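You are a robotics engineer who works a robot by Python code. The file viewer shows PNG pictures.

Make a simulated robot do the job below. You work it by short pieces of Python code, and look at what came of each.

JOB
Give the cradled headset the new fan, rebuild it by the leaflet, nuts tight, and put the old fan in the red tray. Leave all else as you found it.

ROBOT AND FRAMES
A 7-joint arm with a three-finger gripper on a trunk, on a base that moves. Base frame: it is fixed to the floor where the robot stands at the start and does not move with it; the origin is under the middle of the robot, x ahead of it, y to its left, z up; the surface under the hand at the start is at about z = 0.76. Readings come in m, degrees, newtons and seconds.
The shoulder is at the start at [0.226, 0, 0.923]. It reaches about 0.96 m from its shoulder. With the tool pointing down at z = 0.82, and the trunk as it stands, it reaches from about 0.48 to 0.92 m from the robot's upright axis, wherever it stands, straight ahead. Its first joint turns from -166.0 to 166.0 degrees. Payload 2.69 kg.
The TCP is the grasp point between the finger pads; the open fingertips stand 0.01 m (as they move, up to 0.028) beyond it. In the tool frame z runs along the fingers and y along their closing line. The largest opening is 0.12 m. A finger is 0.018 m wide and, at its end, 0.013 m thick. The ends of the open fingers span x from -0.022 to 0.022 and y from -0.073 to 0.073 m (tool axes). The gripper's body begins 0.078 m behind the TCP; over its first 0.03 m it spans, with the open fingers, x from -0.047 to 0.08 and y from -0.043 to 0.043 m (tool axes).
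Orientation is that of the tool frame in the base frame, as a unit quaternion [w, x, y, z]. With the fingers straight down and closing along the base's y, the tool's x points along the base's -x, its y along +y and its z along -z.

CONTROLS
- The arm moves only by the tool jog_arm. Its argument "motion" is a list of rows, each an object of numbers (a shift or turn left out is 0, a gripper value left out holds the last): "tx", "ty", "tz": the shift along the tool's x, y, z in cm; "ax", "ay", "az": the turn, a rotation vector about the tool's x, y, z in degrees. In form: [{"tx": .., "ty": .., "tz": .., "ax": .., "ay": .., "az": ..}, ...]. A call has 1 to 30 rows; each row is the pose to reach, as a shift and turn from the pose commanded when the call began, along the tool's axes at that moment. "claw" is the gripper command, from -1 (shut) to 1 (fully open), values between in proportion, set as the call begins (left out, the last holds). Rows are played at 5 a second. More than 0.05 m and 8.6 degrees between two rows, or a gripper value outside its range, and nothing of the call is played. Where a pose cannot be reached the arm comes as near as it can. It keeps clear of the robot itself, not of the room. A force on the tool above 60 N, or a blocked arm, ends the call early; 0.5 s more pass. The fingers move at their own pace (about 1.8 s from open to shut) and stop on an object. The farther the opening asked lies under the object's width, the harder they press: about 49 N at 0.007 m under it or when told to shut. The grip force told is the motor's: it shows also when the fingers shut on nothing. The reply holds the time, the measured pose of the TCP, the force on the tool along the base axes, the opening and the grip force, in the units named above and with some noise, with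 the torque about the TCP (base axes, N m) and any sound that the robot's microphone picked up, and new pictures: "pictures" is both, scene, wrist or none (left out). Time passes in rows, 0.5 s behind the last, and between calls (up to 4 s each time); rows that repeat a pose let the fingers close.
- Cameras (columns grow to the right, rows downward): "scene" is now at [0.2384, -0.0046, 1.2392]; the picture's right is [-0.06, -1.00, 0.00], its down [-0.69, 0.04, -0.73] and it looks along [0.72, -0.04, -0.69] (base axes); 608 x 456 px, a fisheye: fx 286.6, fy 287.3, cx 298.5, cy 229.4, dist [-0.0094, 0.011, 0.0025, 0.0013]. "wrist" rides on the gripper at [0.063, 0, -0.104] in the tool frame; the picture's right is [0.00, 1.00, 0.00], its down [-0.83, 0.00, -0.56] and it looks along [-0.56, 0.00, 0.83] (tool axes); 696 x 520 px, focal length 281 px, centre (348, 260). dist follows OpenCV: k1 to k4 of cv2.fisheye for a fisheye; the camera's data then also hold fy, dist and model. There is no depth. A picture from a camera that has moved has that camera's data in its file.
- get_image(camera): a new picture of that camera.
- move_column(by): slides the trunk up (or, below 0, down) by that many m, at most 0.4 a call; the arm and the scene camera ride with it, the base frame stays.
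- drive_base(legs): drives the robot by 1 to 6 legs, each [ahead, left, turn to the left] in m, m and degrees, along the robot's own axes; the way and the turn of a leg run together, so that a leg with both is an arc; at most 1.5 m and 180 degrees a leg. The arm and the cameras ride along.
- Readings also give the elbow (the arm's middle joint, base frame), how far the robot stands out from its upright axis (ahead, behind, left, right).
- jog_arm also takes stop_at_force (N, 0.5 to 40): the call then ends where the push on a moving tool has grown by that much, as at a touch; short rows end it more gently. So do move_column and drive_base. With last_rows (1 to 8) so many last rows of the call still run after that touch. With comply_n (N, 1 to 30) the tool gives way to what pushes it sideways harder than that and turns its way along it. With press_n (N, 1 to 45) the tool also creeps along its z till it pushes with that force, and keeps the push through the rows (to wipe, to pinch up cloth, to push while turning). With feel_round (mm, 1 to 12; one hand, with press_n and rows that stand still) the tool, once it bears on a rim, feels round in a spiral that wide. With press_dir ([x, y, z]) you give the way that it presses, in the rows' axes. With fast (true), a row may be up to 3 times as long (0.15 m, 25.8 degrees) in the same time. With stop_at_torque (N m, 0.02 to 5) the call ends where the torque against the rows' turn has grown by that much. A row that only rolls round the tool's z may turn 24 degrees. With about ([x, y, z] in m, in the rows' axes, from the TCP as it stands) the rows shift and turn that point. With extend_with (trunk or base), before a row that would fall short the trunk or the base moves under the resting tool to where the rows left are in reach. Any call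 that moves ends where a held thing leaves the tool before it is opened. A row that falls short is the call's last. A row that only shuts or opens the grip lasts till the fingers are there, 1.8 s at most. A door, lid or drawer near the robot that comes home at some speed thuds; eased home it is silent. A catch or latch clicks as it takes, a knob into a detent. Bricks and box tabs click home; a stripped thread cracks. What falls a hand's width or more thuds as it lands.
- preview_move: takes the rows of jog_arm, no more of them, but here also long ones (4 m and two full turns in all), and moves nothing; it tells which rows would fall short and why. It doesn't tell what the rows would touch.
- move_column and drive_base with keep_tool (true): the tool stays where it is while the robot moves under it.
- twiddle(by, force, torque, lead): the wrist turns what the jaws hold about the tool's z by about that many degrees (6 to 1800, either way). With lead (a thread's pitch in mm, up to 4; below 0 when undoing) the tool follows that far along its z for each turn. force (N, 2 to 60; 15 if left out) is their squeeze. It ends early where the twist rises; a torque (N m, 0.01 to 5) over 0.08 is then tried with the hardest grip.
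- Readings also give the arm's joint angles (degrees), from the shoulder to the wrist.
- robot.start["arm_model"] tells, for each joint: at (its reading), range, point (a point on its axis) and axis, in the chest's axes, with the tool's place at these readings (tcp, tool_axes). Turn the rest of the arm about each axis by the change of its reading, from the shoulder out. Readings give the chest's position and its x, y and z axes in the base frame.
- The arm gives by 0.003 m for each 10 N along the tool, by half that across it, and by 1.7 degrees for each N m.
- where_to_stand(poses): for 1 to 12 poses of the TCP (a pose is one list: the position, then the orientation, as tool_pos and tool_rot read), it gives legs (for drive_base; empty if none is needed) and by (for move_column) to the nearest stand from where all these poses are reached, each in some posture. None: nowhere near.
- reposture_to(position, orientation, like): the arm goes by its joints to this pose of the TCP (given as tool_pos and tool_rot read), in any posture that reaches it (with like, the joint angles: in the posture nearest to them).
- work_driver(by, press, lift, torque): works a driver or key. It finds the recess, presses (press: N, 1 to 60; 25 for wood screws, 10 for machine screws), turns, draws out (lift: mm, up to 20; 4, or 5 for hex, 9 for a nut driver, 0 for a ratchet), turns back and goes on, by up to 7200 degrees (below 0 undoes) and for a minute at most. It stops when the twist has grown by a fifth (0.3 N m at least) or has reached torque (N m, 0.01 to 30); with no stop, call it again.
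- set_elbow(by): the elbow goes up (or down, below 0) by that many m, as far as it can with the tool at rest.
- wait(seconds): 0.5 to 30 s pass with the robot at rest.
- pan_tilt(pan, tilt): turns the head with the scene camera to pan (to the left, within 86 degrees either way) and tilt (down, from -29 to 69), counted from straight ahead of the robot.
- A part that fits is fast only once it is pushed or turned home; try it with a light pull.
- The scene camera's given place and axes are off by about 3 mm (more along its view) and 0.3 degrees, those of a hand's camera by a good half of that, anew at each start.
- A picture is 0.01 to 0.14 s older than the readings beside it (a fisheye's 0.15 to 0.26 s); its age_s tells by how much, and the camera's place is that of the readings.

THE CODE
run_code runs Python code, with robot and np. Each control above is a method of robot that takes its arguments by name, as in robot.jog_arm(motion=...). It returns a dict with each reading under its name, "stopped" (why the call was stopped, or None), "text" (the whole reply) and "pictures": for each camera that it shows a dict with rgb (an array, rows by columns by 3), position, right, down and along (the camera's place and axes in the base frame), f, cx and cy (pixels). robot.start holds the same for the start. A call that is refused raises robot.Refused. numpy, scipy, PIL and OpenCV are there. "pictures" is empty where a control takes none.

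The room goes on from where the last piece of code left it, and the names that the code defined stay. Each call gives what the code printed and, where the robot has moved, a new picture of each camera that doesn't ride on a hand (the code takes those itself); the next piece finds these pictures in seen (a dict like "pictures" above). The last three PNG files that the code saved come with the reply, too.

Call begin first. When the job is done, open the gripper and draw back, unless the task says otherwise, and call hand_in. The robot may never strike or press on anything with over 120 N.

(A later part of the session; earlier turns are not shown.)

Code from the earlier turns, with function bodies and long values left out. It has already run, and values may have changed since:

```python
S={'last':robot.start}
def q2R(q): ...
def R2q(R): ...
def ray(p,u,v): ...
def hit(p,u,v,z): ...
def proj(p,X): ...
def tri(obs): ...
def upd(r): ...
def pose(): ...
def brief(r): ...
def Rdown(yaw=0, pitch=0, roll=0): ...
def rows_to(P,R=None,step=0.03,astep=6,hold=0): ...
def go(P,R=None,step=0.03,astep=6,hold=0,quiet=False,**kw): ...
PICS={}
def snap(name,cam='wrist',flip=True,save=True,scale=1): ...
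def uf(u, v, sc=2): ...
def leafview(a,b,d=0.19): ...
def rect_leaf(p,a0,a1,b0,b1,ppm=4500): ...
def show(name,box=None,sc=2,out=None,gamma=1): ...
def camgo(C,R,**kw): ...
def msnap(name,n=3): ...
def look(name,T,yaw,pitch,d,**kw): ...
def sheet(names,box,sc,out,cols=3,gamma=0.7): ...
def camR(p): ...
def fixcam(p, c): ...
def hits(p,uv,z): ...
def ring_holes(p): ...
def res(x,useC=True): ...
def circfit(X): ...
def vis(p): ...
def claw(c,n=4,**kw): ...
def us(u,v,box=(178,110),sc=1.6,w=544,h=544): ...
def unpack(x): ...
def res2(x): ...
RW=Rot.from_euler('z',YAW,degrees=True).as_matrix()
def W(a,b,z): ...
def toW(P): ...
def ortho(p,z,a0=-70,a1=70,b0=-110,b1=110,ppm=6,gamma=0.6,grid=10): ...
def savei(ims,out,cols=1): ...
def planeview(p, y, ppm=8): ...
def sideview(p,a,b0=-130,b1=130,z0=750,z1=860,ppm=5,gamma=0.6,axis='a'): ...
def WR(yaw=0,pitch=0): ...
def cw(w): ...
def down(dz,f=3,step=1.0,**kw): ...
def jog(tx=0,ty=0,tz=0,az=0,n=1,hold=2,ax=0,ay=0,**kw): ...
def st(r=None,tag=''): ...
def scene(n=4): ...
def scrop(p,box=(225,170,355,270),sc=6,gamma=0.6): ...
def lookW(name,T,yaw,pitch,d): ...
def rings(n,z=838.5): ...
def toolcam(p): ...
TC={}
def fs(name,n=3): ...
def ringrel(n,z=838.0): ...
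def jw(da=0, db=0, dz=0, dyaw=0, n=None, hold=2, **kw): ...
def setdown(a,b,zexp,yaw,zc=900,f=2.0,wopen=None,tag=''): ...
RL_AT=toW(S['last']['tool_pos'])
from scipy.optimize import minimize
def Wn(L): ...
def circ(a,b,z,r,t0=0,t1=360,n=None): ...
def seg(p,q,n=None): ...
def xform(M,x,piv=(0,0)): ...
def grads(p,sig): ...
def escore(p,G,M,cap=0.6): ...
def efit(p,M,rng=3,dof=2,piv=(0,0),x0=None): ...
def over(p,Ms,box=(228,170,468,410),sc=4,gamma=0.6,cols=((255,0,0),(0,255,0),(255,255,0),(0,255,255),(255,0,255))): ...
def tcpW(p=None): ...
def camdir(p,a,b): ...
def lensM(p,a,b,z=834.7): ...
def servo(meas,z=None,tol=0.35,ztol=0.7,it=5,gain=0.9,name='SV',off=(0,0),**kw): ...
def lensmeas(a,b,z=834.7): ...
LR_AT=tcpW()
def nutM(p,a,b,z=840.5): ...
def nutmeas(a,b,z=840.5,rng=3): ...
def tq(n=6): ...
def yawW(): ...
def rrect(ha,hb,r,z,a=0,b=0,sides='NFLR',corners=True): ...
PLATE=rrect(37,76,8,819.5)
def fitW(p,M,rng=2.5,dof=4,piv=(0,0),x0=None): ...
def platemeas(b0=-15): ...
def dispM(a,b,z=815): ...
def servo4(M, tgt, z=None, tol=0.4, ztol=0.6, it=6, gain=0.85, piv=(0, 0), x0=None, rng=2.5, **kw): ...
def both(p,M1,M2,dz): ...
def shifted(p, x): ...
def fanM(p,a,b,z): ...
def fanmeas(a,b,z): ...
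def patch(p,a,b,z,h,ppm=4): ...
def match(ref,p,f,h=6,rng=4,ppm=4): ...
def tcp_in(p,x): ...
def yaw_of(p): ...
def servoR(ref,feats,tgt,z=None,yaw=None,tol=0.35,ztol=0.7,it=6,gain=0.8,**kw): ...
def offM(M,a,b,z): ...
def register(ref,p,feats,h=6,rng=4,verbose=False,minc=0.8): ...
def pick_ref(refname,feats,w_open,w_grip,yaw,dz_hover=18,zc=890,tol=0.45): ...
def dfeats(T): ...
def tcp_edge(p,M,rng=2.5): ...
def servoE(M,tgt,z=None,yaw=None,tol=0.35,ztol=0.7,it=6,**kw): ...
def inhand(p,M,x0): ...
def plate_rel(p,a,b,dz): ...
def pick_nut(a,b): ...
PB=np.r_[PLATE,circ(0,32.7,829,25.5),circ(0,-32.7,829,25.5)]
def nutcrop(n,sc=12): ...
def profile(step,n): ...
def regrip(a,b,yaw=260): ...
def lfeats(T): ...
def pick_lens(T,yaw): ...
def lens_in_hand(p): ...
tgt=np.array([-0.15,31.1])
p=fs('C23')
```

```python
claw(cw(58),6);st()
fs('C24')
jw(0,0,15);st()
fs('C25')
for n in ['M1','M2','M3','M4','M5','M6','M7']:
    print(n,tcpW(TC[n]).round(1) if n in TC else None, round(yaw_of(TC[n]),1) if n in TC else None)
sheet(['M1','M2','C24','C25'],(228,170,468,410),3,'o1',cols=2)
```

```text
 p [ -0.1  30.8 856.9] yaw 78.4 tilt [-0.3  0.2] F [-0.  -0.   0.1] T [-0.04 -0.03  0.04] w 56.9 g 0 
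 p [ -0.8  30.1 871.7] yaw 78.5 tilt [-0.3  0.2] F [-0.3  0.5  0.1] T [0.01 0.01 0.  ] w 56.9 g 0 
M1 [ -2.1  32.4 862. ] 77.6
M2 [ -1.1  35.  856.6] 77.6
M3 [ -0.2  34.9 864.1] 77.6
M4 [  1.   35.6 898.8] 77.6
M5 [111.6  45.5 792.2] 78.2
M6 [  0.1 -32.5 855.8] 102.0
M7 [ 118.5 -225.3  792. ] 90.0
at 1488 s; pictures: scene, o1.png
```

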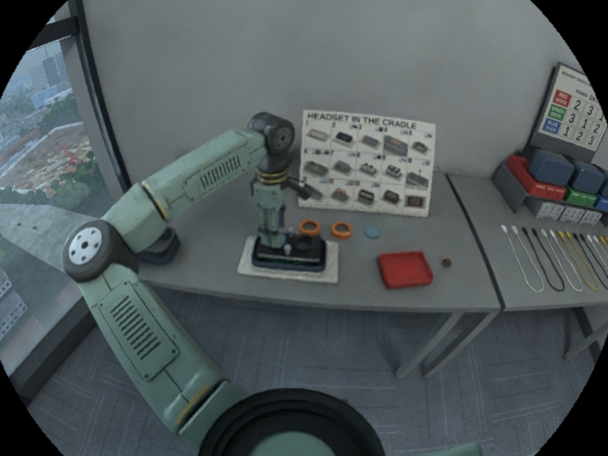

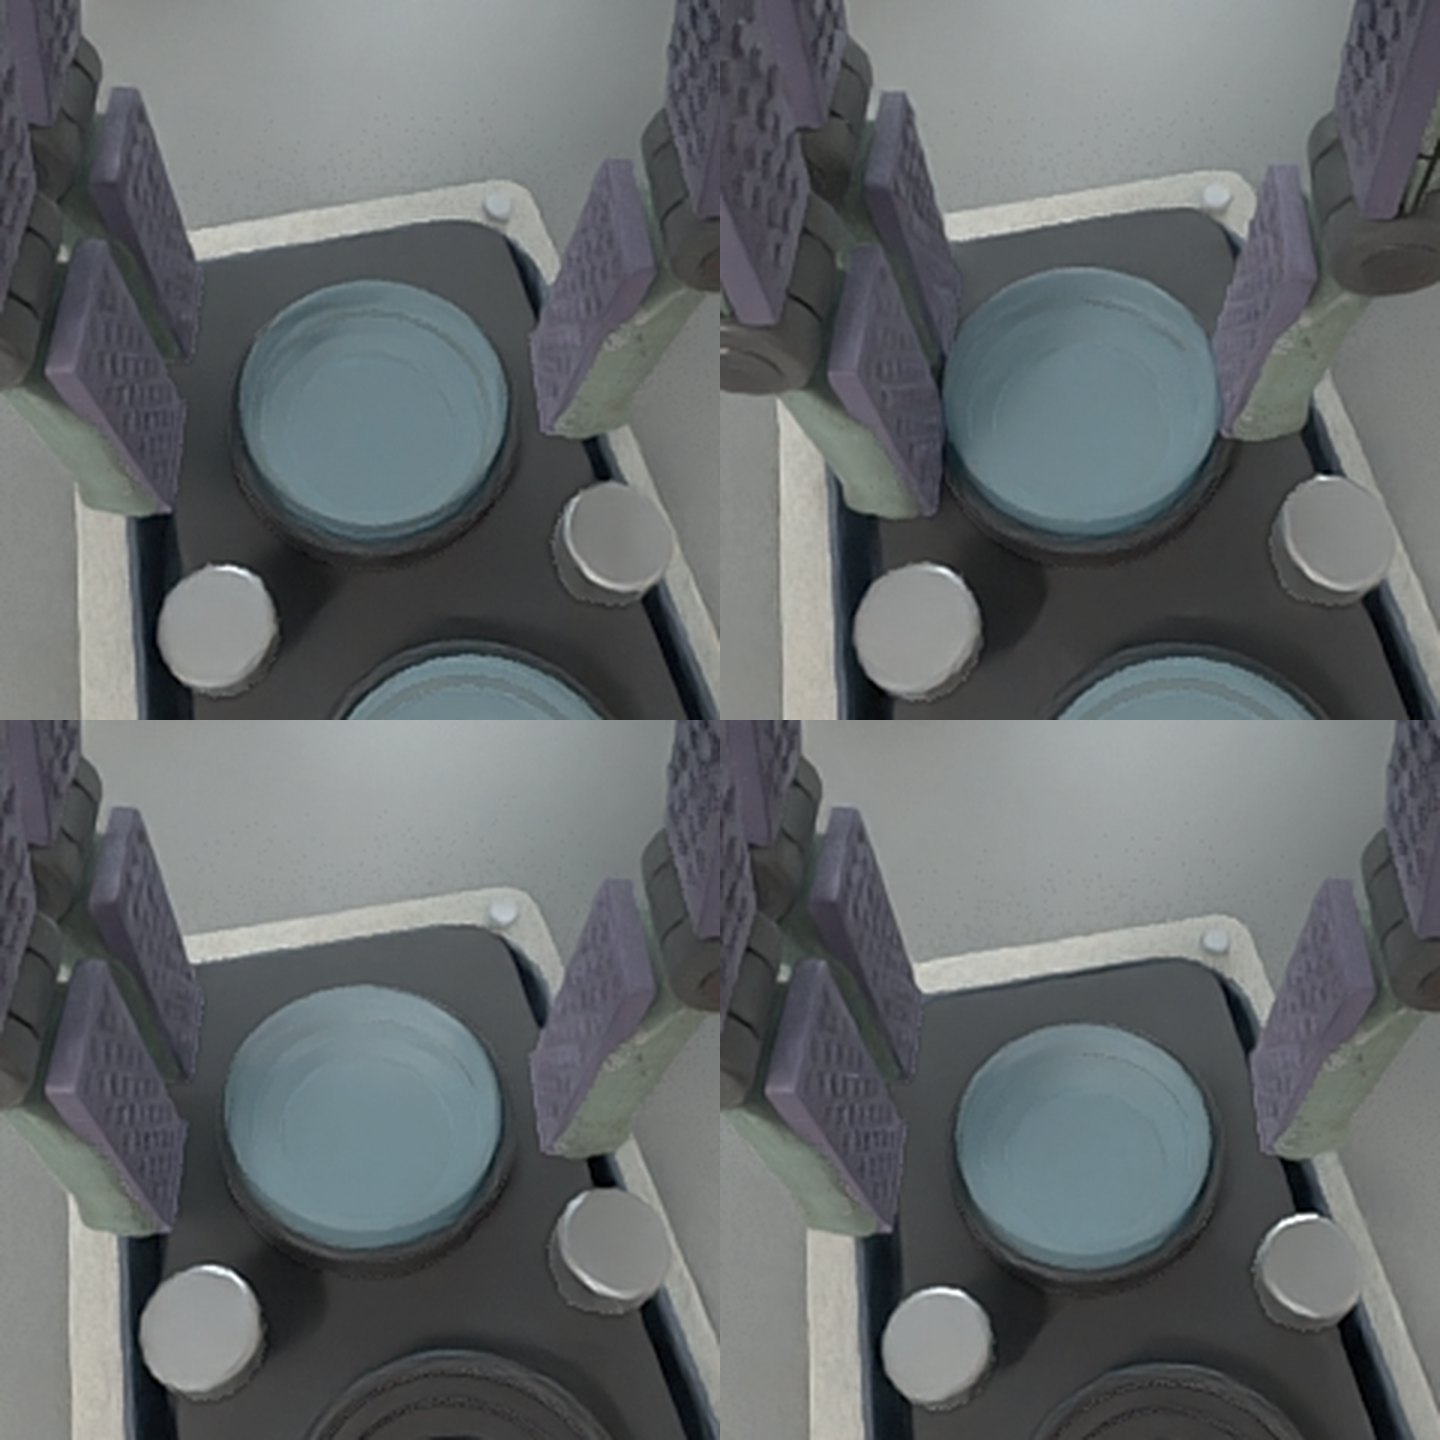

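```python
go(W(0,30,900),WR(78.5),quiet=True)
go(W(LR_AT[0],LR_AT[1],900),WR(90),quiet=True)
pick_lens(LR_AT,90)
p=fs('C26');print(lens_in_hand(p))
jw(0,0,12);st()
p=fs('C27');print(lens_in_hand(p))
print('M6',lens_in_hand(TC['M6']))
sheet(['M7','C26','C27','M6'],(228,170,468,410),3,'o1',cols=2)
```

```text
rel [-0.6  -0.93] z 808.1 F [-0.2  0.4  0.3]
  rel [-0.66  0.26] z 809.4 F [-0.4 -0.1  0.3]
  rel [-0.4   0.41] z 792.5 F [-0.3  0.  -0.2]
 p [ 118.3 -223.3  792.6] yaw 90.0 tilt [0. 0.] F [ 0.2 -0.2  1.7] T [0.03 0.01 0.02] w 44.9 g 10 
(array([-1.6975,  0.2915, 22.8209]), np.float64(1.1048587919144033))
 p [ 118.  -223.4  803. ] yaw 90.0 tilt [0. 0.] F [-0.1 -0.1 -0.3] T [ 0.01 -0.02  0.01] w 44.9 g 10 
(array([-1.5024,  0.0289, 22.2001]), np.float64(1.2849149723684845))
M6 (array([-1.2428, -0.1175, 22.1564]), np.float64(2.225633392239365))
at 1500 s; pictures: scene, o1.png
```

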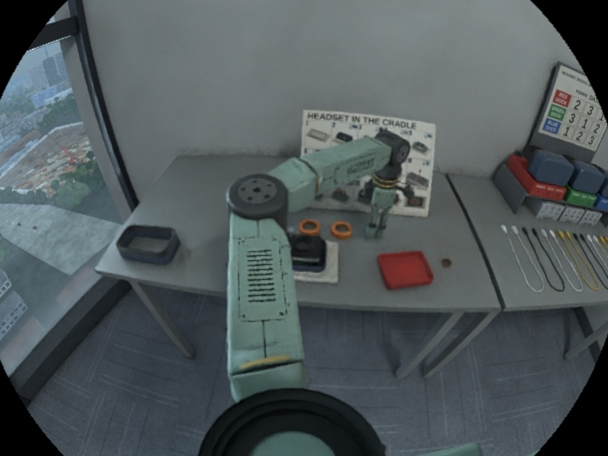

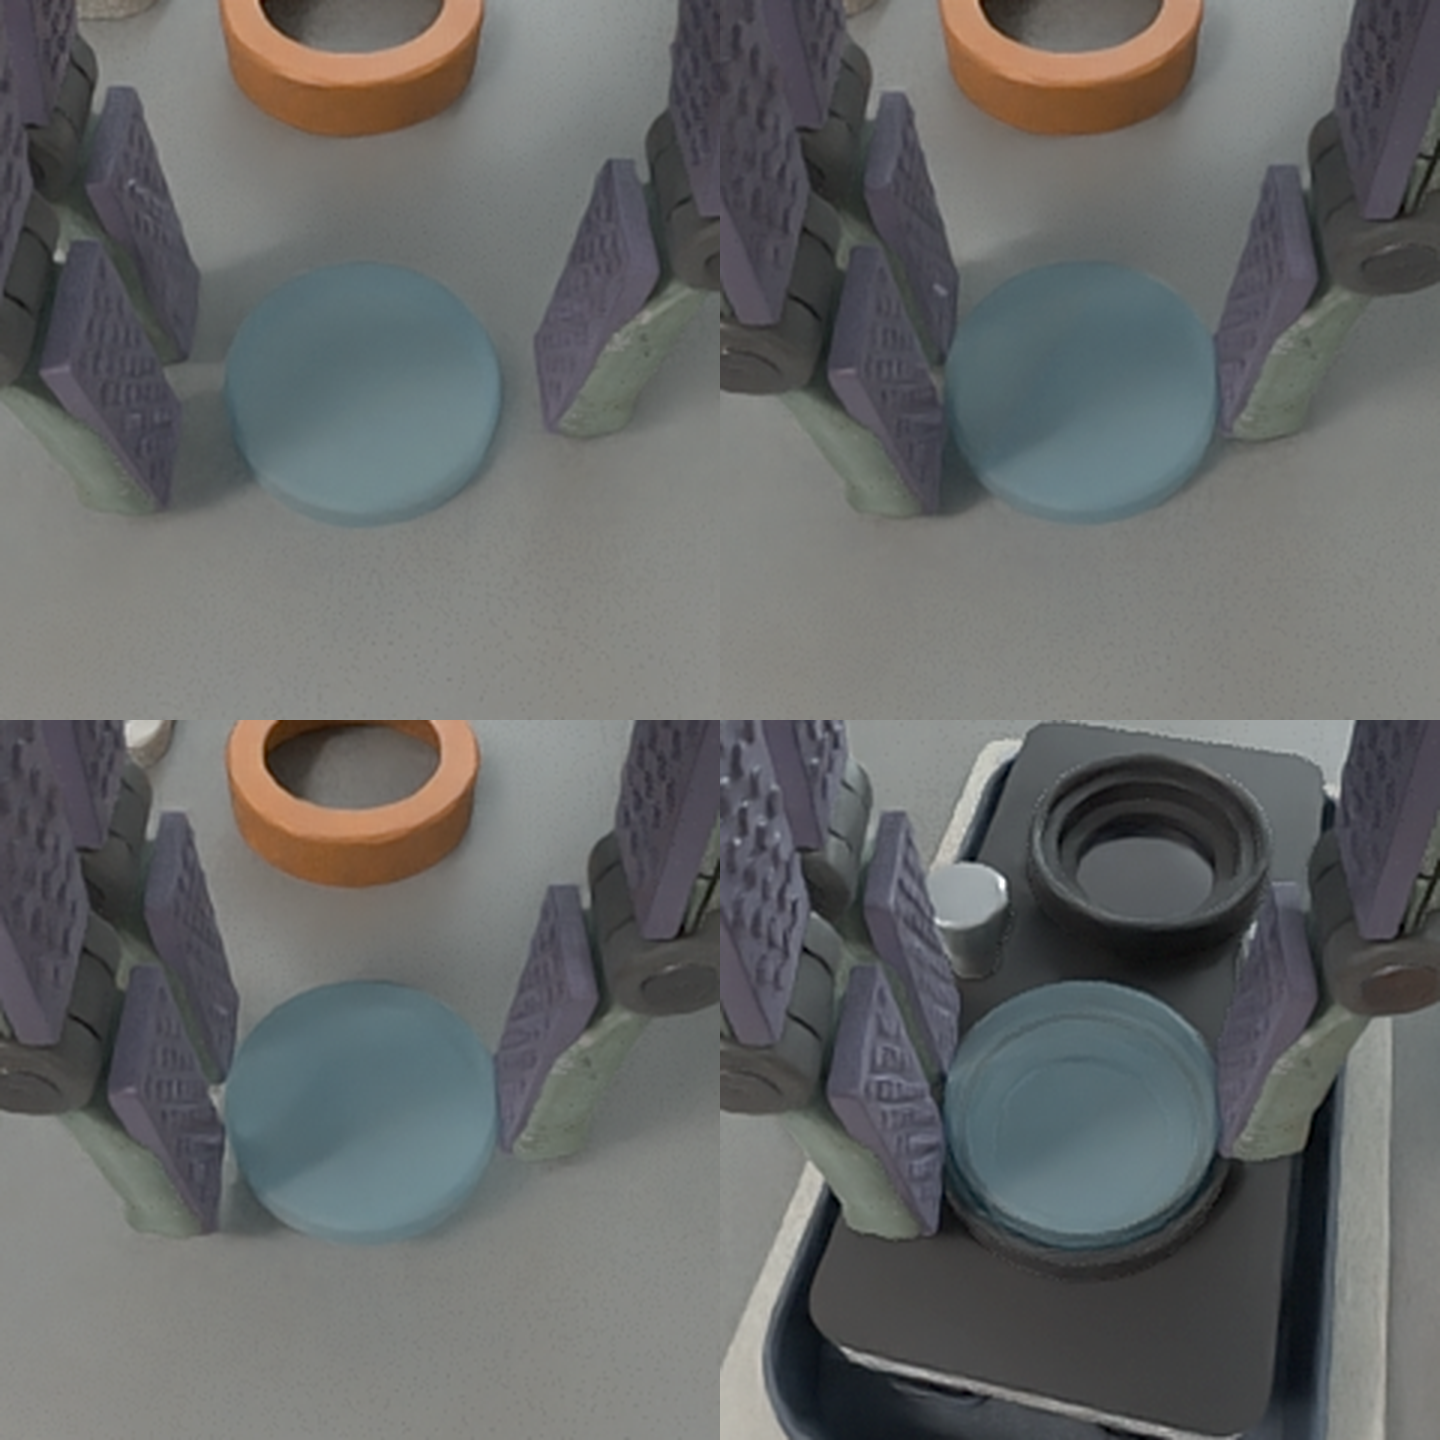

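```python
print('M6 tcp',tcp_edge(TC['M6'],PB,3), tcp_edge(TC['M6'],PLATE,3))
go(W(LR_AT[0],LR_AT[1],895),WR(90),quiet=True)
go(W(0.25,-33.3,895),WR(102),quiet=True)
go(W(0.25,-33.3,866),WR(102),quiet=True,step=0.012,hold=2)
p=fs('C28');st()
print(tcp_edge(p,PB,3), tcp_edge(p,PLATE,3), lens_in_hand(p))
t,y,s=tcp_edge(p,PB,3)
savei([over(p,[S['fit']],box=(208,150,488,430),sc=3.5)],'o1')
```

```text
M6 tcp (array([  0.2515, -33.2925, 855.8702]), np.float64(102.14191784193291), np.float64(1.7680899372907362)) (array([  0.242 , -33.2836, 855.7208]), np.float64(102.20256419069342), np.float64(1.9142568511154252))
 p [  0.6 -33.5 867.6] yaw 102.4 tilt [-0.3  0.4] F [ 0.2 -0.2 -0.3] T [-0.01 -0.02  0.  ] w 44.9 g 10 
(array([  0.6676, -33.2931, 867.3572]), np.float64(102.94077026529456), np.float64(1.5812062351739808)) (array([  0.6911, -33.4786, 867.4849]), np.float64(102.96592582424634), np.float64(1.9445522778630375)) (array([-1.2385, -0.0301, 21.7135]), np.float64(2.468153660073867))
at 1505 s; pictures: scene, o1.png
```

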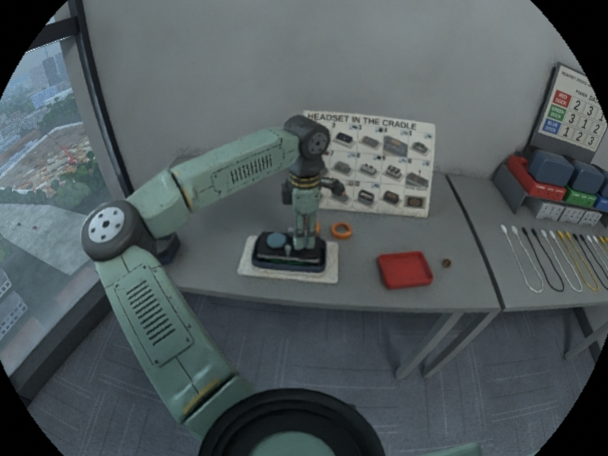

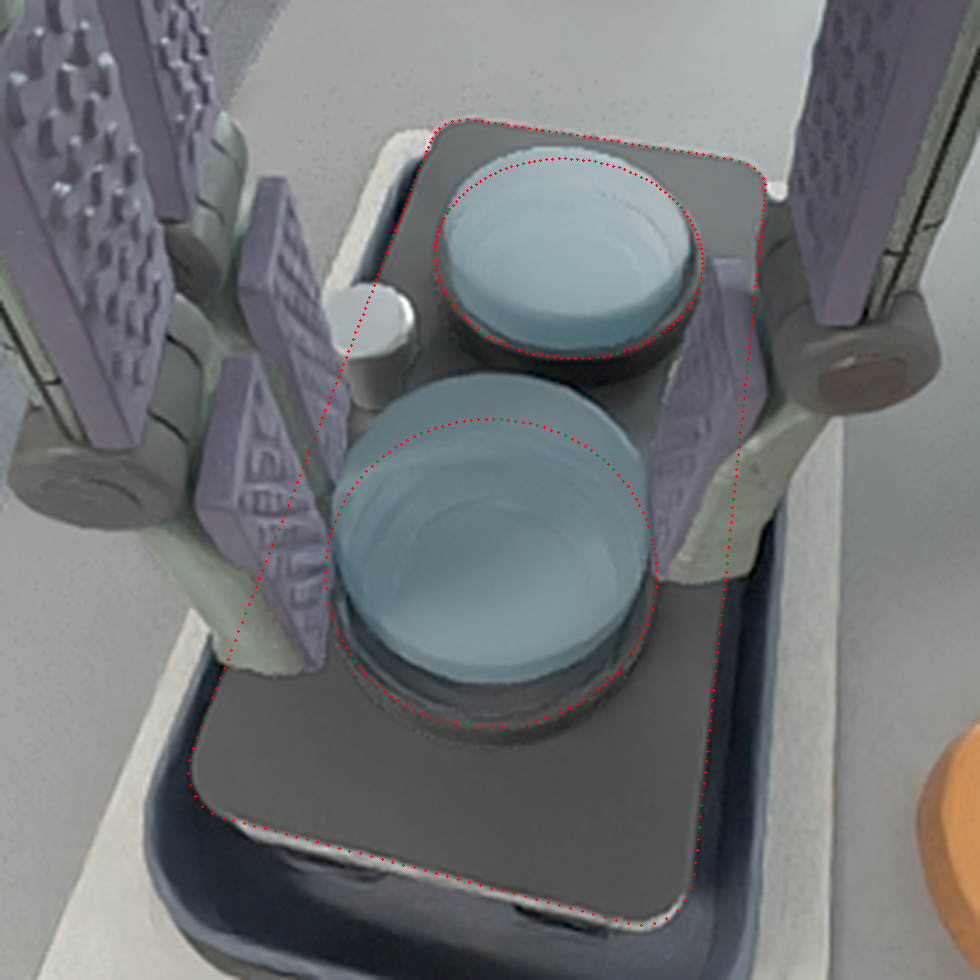

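```python
p=servoE(PLATE,(0.25,-33.4),862.5,102.2,it=5,tol=0.3,stop_at_force=2.5)
r=down(10,2.5,0.5);st()
p=fs('C29');print(tcp_edge(p,PLATE,3),tcp_edge(p,PB,3), lens_in_hand(p))
sheet(['M6','C29'],(228,170,468,410),4,'o1',cols=2)
```

```text
rel [-0.46  0.08] z 867.5 dyaw -0.77 s 1.93 F [-0.2 -0.2 -0.1]
  rel [-0.36 -0.89] z 863.5 dyaw -0.27 s 1.94 F [ 0.4  0.3 -0.2]
  rel [ 0.62 -0.81] z 862.5 dyaw -0.21 s 1.90 F [-0.1 -0.  -0.2]
  rel [-0.56 -0.01] z 862.2 dyaw -0.29 s 1.93 F [-0.1  0.1  0.3]
  rel [0.23 1.05] z 862.1 dyaw -0.26 s 1.92 F [ 0.  -0.1  0. ]
 p [ -0.6 -33.9 856. ] yaw 102.0 tilt [-0.4  0.4] F [-1.1  0.3 -0.3] T [ 0.02  0.   -0.03] w 44.9 g 10 stopped in row 16: the force on the tool changed by as much as was asked; the commanded pose now lies on the row's line, as far along as the tool got
(array([  0.0283, -34.2518, 855.683 ]), np.float64(102.48703091313537), np.float64(1.8750260977975455)) (array([  0.0478, -34.2286, 855.6897]), np.float64(102.44026919297157), np.float64(1.6541896933617075)) (array([-2.0328, -0.2497, 22.6943]), np.float64(2.304639002744184))
at 1515 s; pictures: scene, o1.png
```

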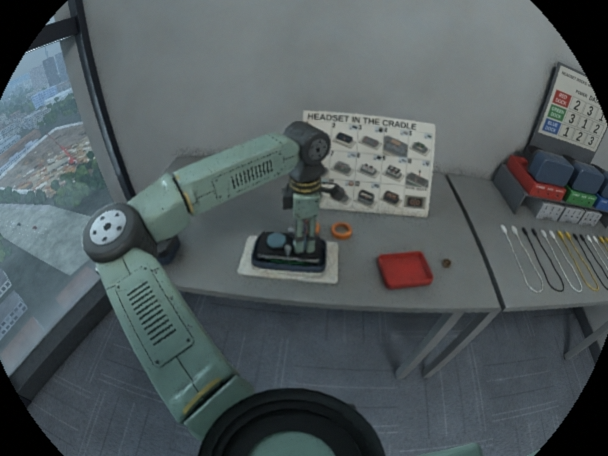

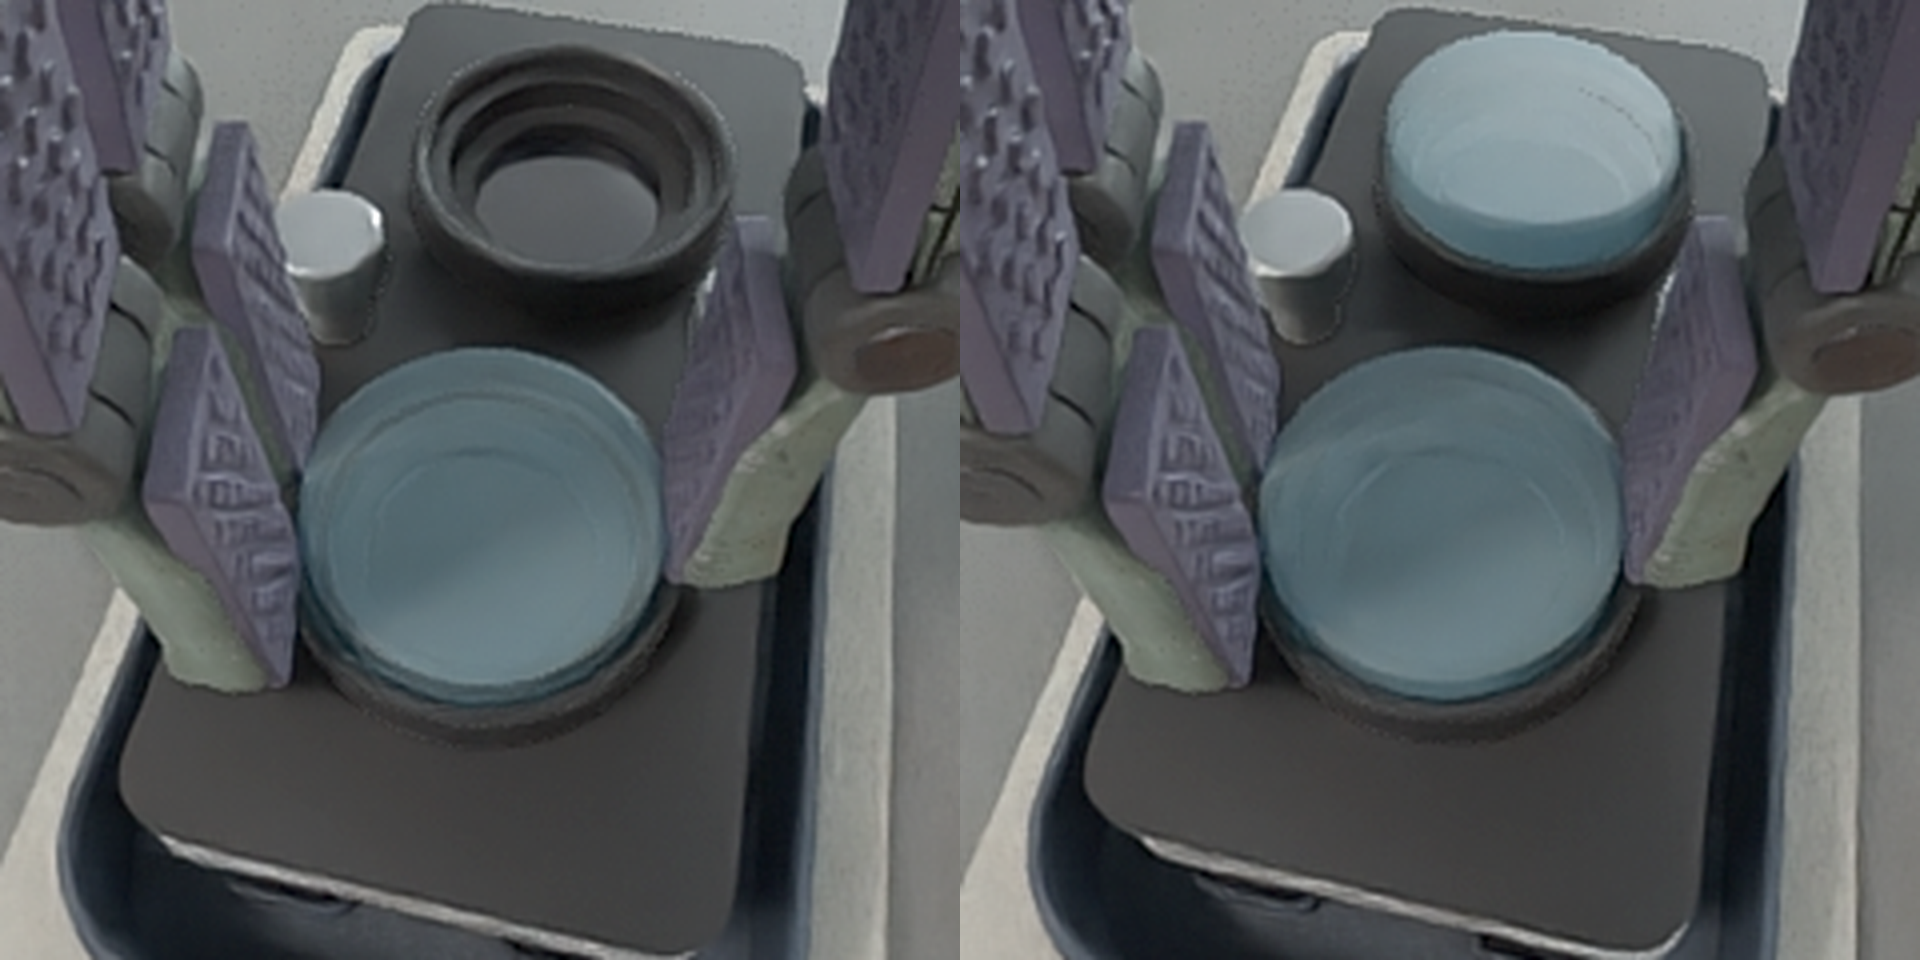

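```python
claw(cw(58),6);st()
jw(0,0,15);
go(W(0,-20,905),WR(90),quiet=True)
go(W(-60,0,905),WR(20,10),quiet=True,claw=1)
print(tcpW(TC['J3']).round(1))
go(W(-85,0,862),WR(0,28),quiet=True,hold=2);st()
p=fs('J5',5)
savei([sideview(TC['J3'],-22,-90,90,790,860,ppm=9),sideview(p,-22,-90,90,790,860,ppm=9)],'o1')
sheet(['J3','J5'],(178,130,518,330),4,'o2',cols=1)
```

```text
p [ -0.5 -33.9 856. ] yaw 102.0 tilt [-0.4  0.4] F [-0.2 -0.1  0.1] T [-0.   -0.03 -0.02] w 57.0 g 0 
[-83.2   2.  864.1]
 p [-85.9  -0.6 862. ] yaw -0.0 tilt [26.9 -0.1] F [ 0.1 -0.6  0. ] T [-0.02  0.01  0.  ] w 119.6 g 0
at 1523 s; pictures: scene, o1.png, o2.png
```

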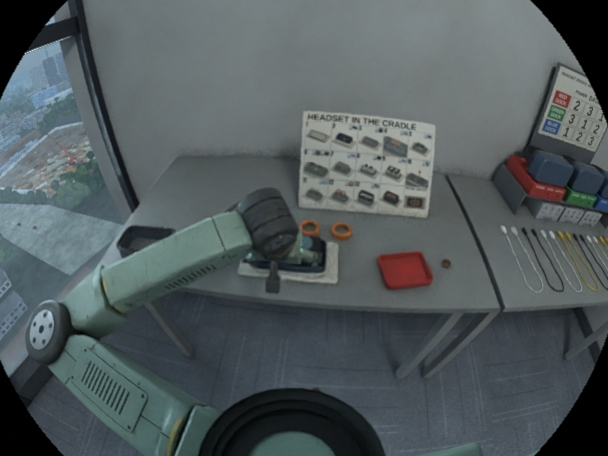

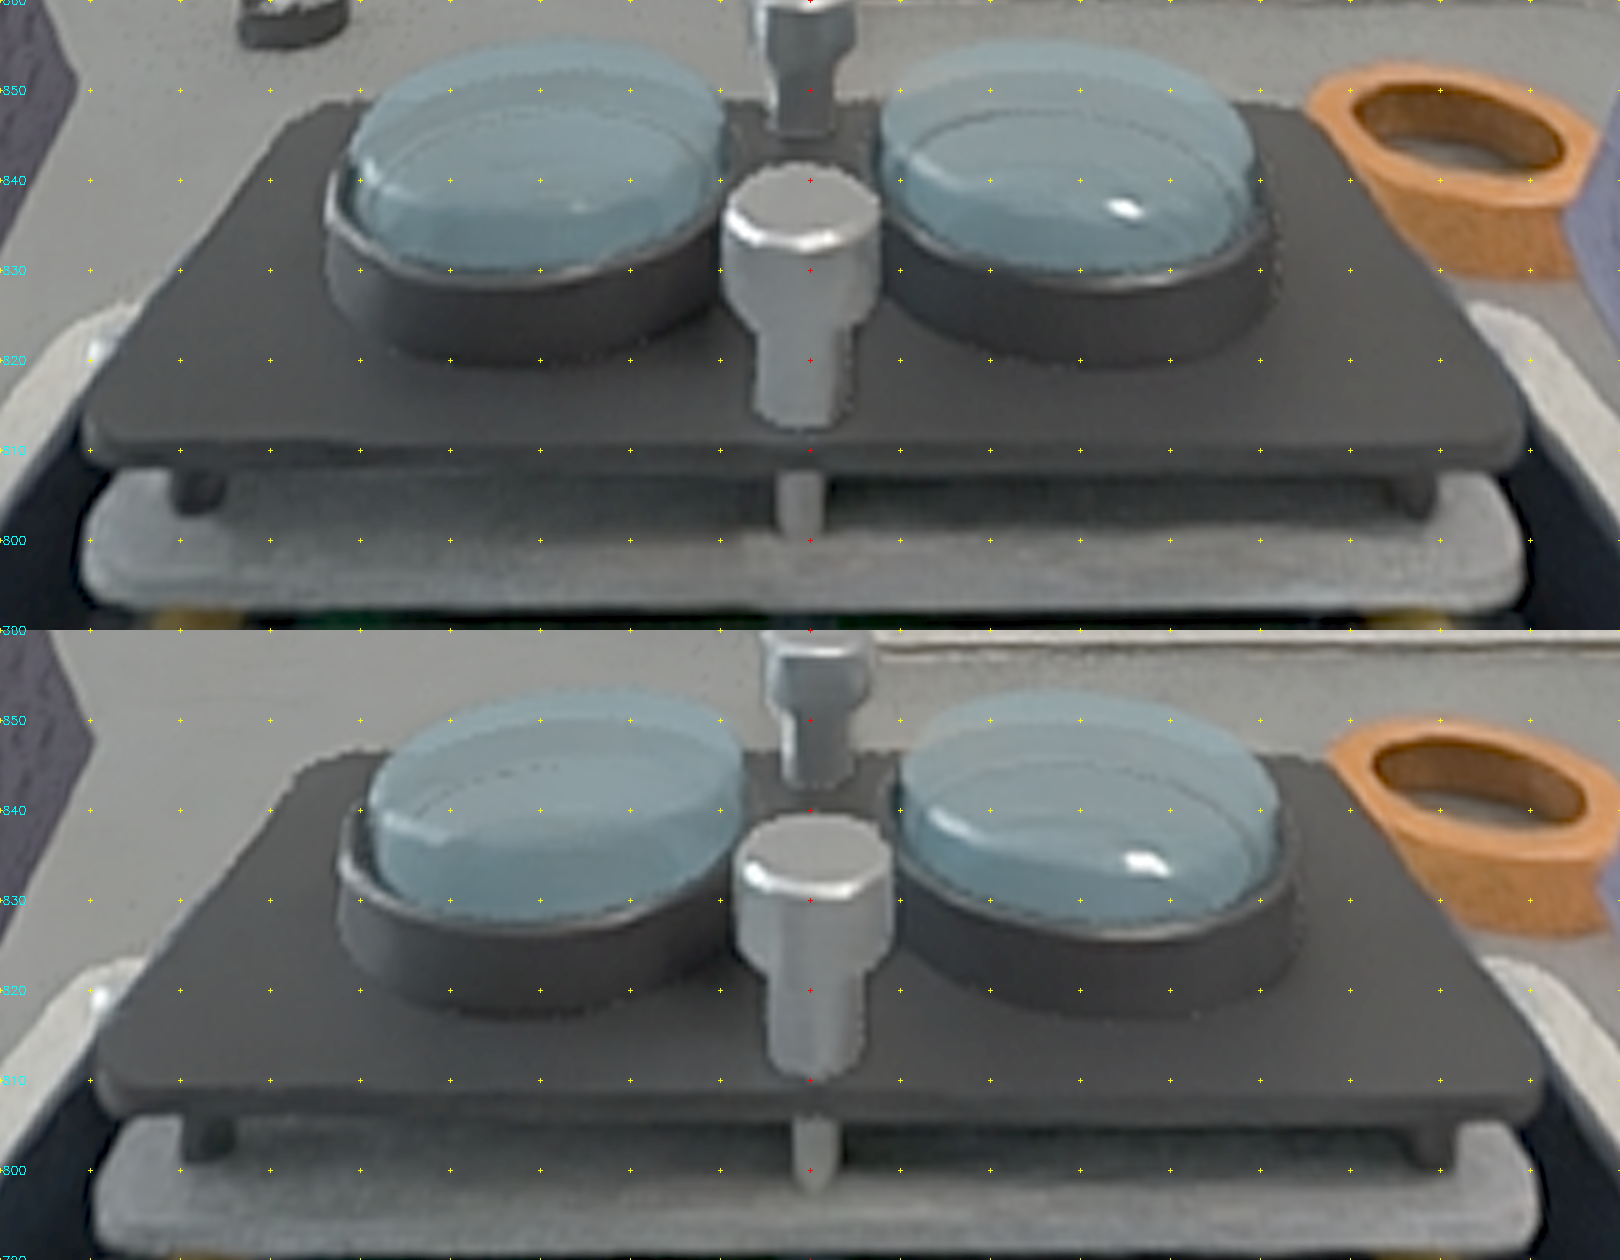

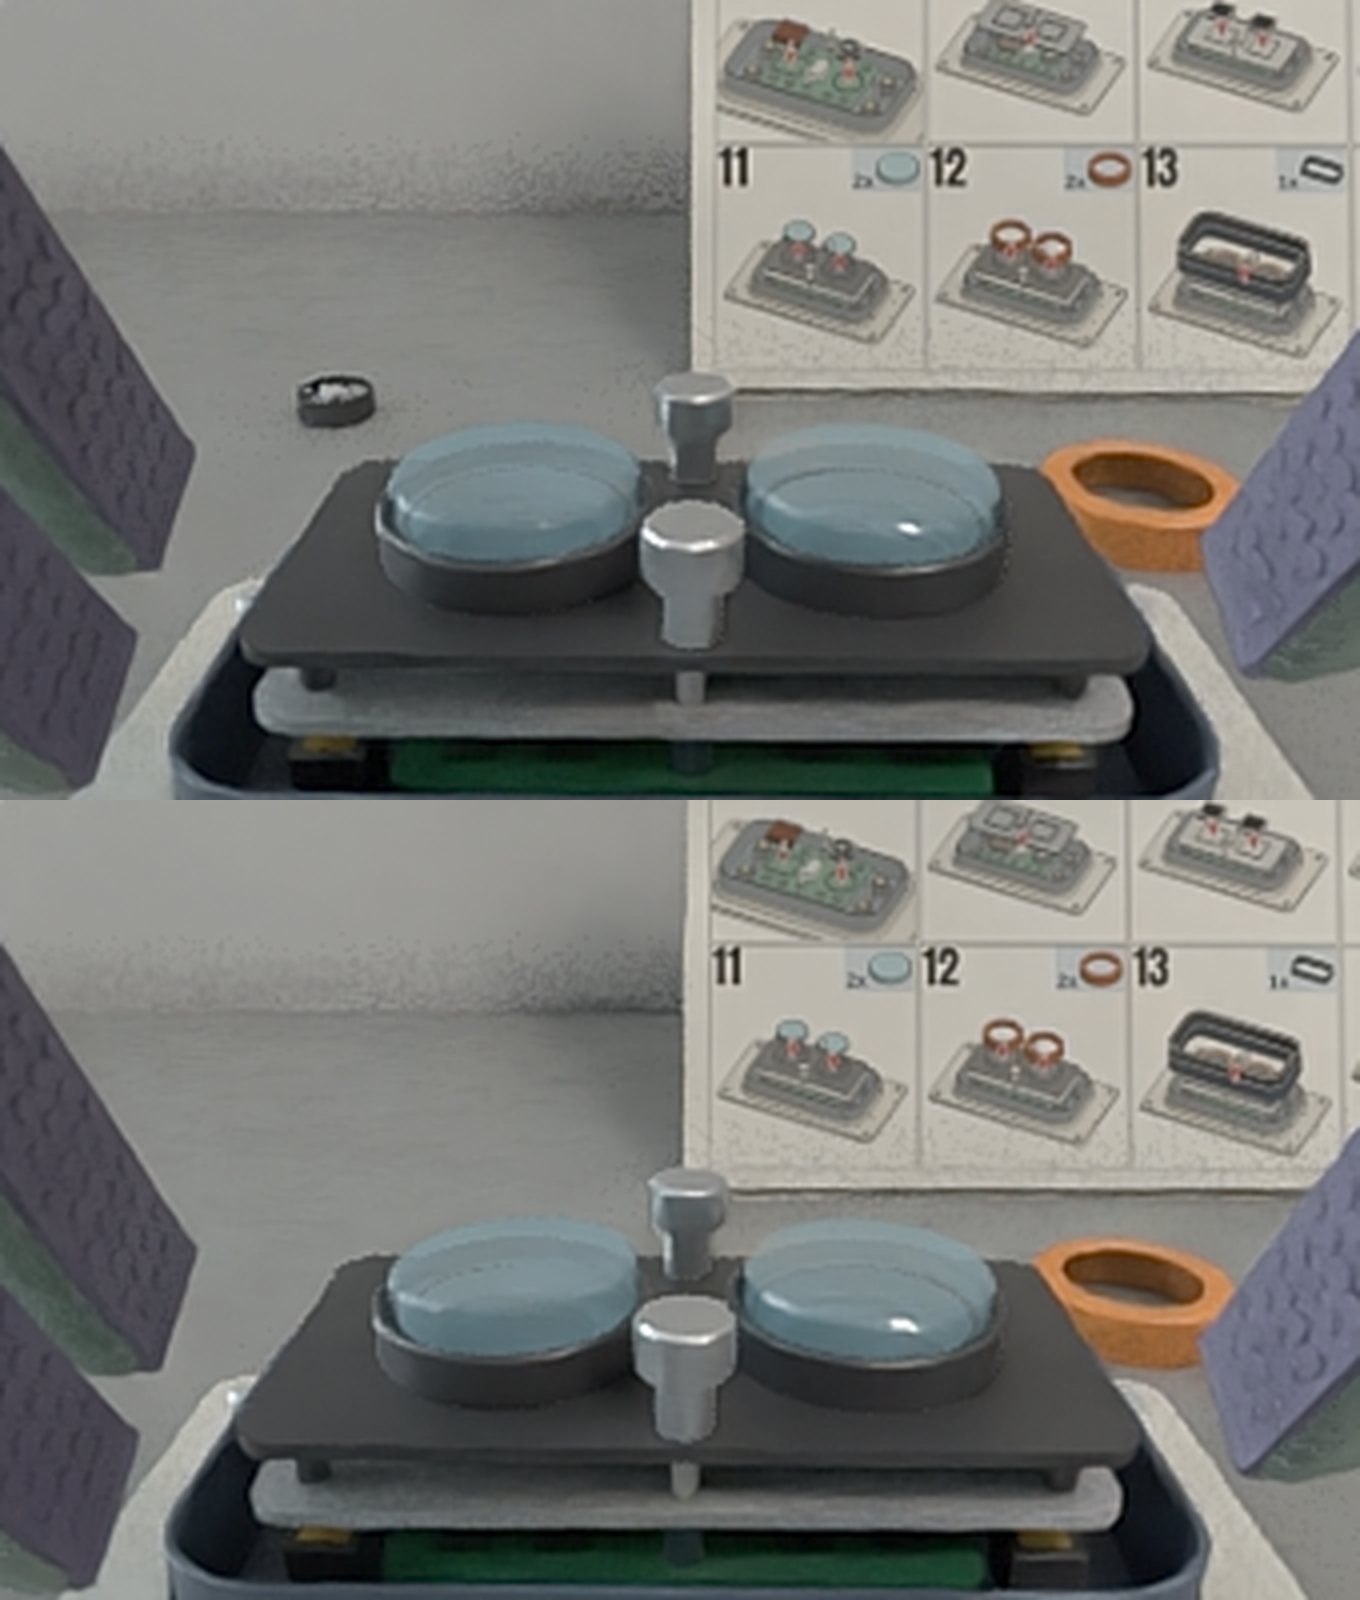

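```python
for n in ['R%d'%i for i in range(1,13)]:
    if n in TC:
        z=tcpW(TC[n])[2]
        try: rr=ringrel(n,z-15.5)
        except Exception as e: rr=str(e)
        print(n,tcpW(TC[n]).round(1), round(yaw_of(TC[n]),1), rr)
sheet(['R2','R3','R4','R5','R6','R7','R9','R10','R12'],(208,150,488,430),2.2,'o1',cols=3)
go(W(-60,0,915),WR(20,10),quiet=True)
go(W(60,-40,915),WR(78),quiet=True,claw=cw(68));st()
```

```text
R1 [ -2.4  34.2 874.5] 77.9 [array([-0.65, -9.42, 17.17])]
R2 [  0.5  32.2 853.8] 77.9 [array([-0.15, -0.3 , 19.99])]
R3 [  0.6  32.3 853.9] 77.9 [array([-0.37, -0.33, 19.97])]
R4 [  0.2  31.8 855. ] 77.9 [array([-0.37, -0.29, 19.97])]
R5 [ -0.5  32.2 871.9] 77.9 [array([-0.6 , -1.19, 19.4 ])]
R6 [ -0.9  30.9 899.1] 77.9 [array([-0.61, -1.24, 19.38]), array([ -3.5 , -63.51,  14.68])]
R7 [115.8 -42.  793.4] 77.9 [array([-0.47, -1.43, 19.2 ])]
R8 [ -0.7 -32.1 873.1] 101.6 [array([ 2.23, -9.29, 17.27]), array([ 73.17, -30.38,  11.66])]
R9 [ -0.6 -34.2 852.7] 101.6 [array([-0.03,  1.9 , 20.18]), array([ 79.38, -25.51,  12.74])]
R10 [ -0.4 -34.1 852.9] 101.6 [array([-0.57,  1.67, 20.14]), array([ 78.78, -25.76,  12.68])]
R11 [ -1.  -34.8 896.9] 101.6 [array([-0.5 ,  0.53, 19.4 ]), array([ 66.79, -32.03,  10.53])]
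R12 [ 117.4 -135.6  792.6] 89.7 [array([-0.16,  0.34, 19.28])]
 p [ 58.4 -40.7 916.8] yaw 78.1 tilt [ 0.2 -0.1] F [-0.6  0.2 -0.2] T [-0.    0.01  0.  ] w 68.4 g 0
at 1527 s; pictures: scene, o1.png
```

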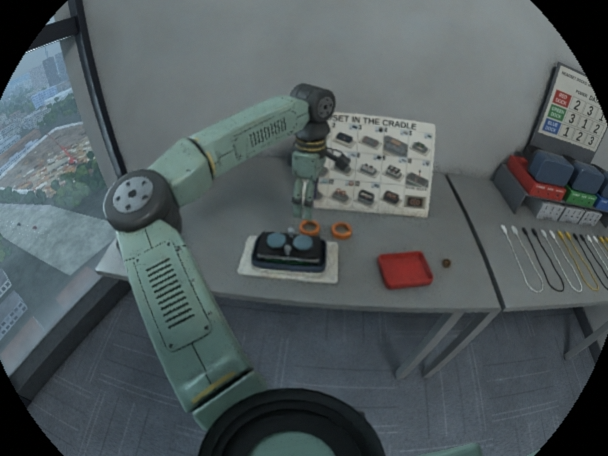

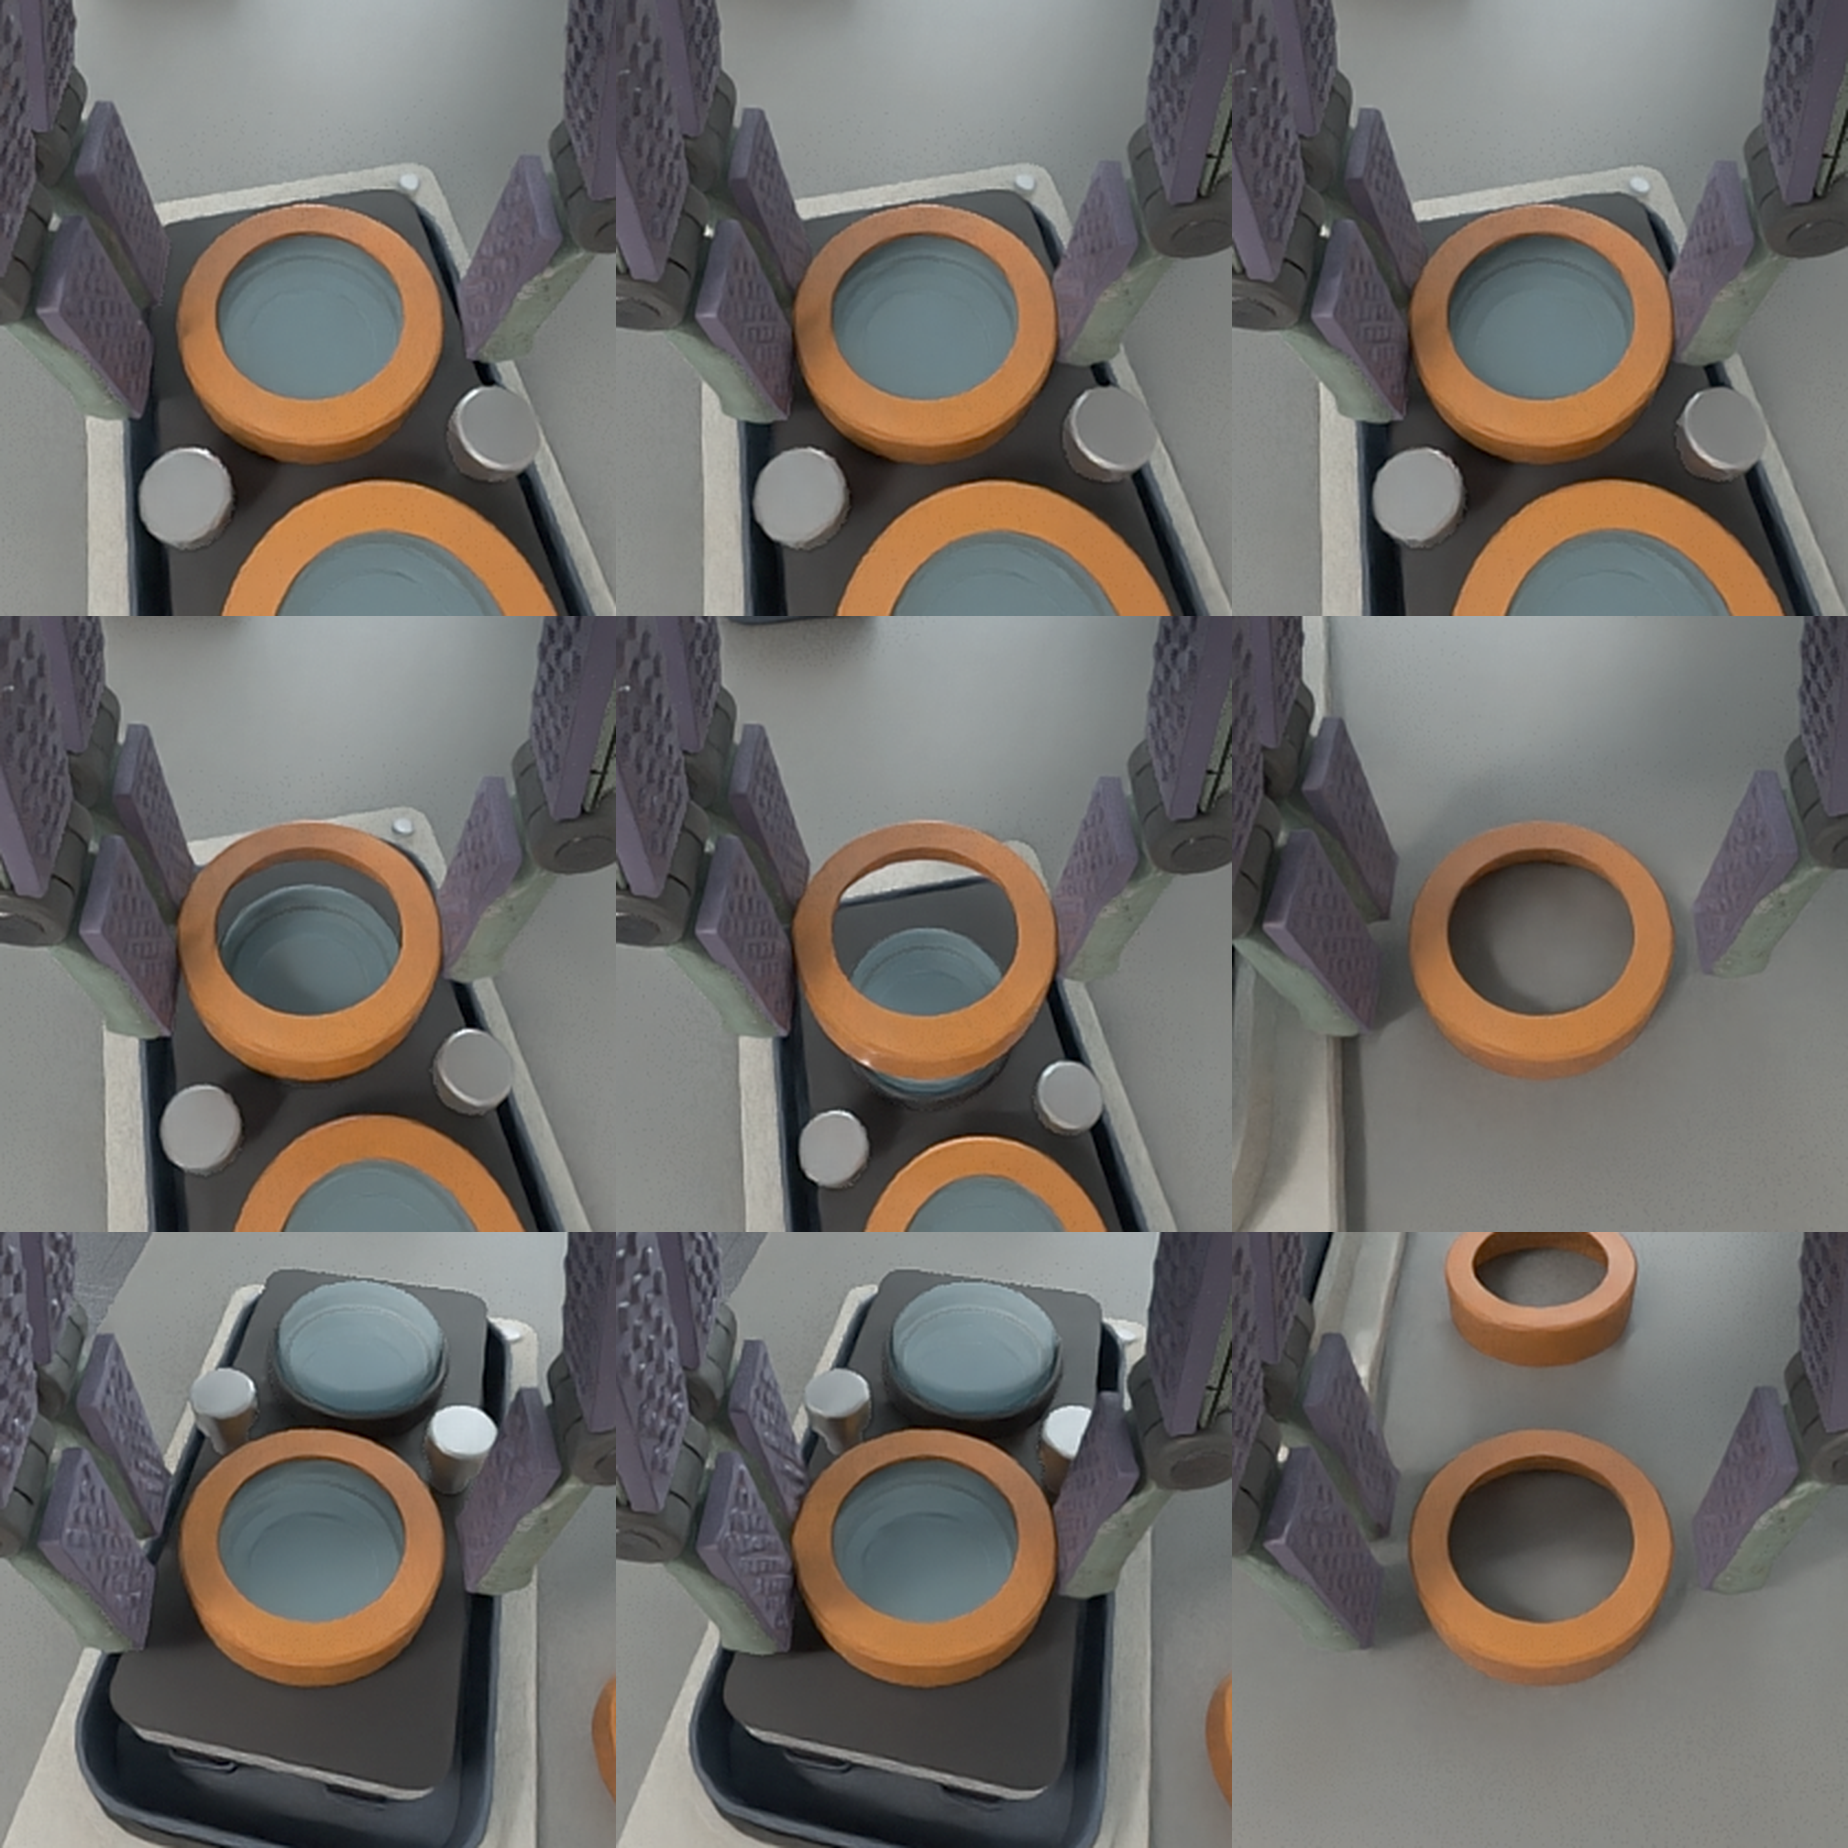

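```python
def ringmeas(z):
    def f(p):
        TC['_r']=p
        return ringrel('_r',z)[0][:2]
    return f
a,b,z=RL_AT
go(W(a,b,880),WR(78),quiet=True)
go(W(a,b,z+24),WR(78),quiet=True,step=0.015,hold=2)
p=servo(ringmeas(777.9),None,tol=0.8,it=2,off=(-0.47,-1.43))
r=jw(0,0,793.4-tcpW()[2],stop_at_force=3);st()
p=servo(ringmeas(777.9),793.4,tol=0.6,ztol=1.0,it=4,stop_at_force=3,gain=0.7,off=(-0.47,-1.43))
st()
fs('C30')
sheet(['R7','C30'],(208,150,488,430),3,'o1',cols=2)
```

```text
rel [-1.05  0.08] z 817.4 F [-0.1  0.2 -0. ]
  rel [-0.11  0.13] z 817.5 F [ 0.4 -0.3 -0.3]
 p [116.8 -41.9 792.1] yaw 78.0 tilt [-0.2 -0.1] F [ 0.  -0.6  0.2] T [-0.02  0.02  0.01] w 68.0 g 0 
  rel [-0.47  0.14] z 792.0 F [ 0.  -0.5  0.2]
  rel [0.62 0.52] z 793.6 F [-0.1  0.1 -0.3]
  rel [ 0.17 -0.14] z 794.1 F [-0.1 -0.2 -0.1]
 p [116.2 -41.4 794.1] yaw 78.0 tilt [-0.1 -0.1] F [-0.1 -0.3 -0.1] T [ 0.02 -0.01  0.03] w 68.3 g 0
at 1537 s; pictures: scene, o1.png
```

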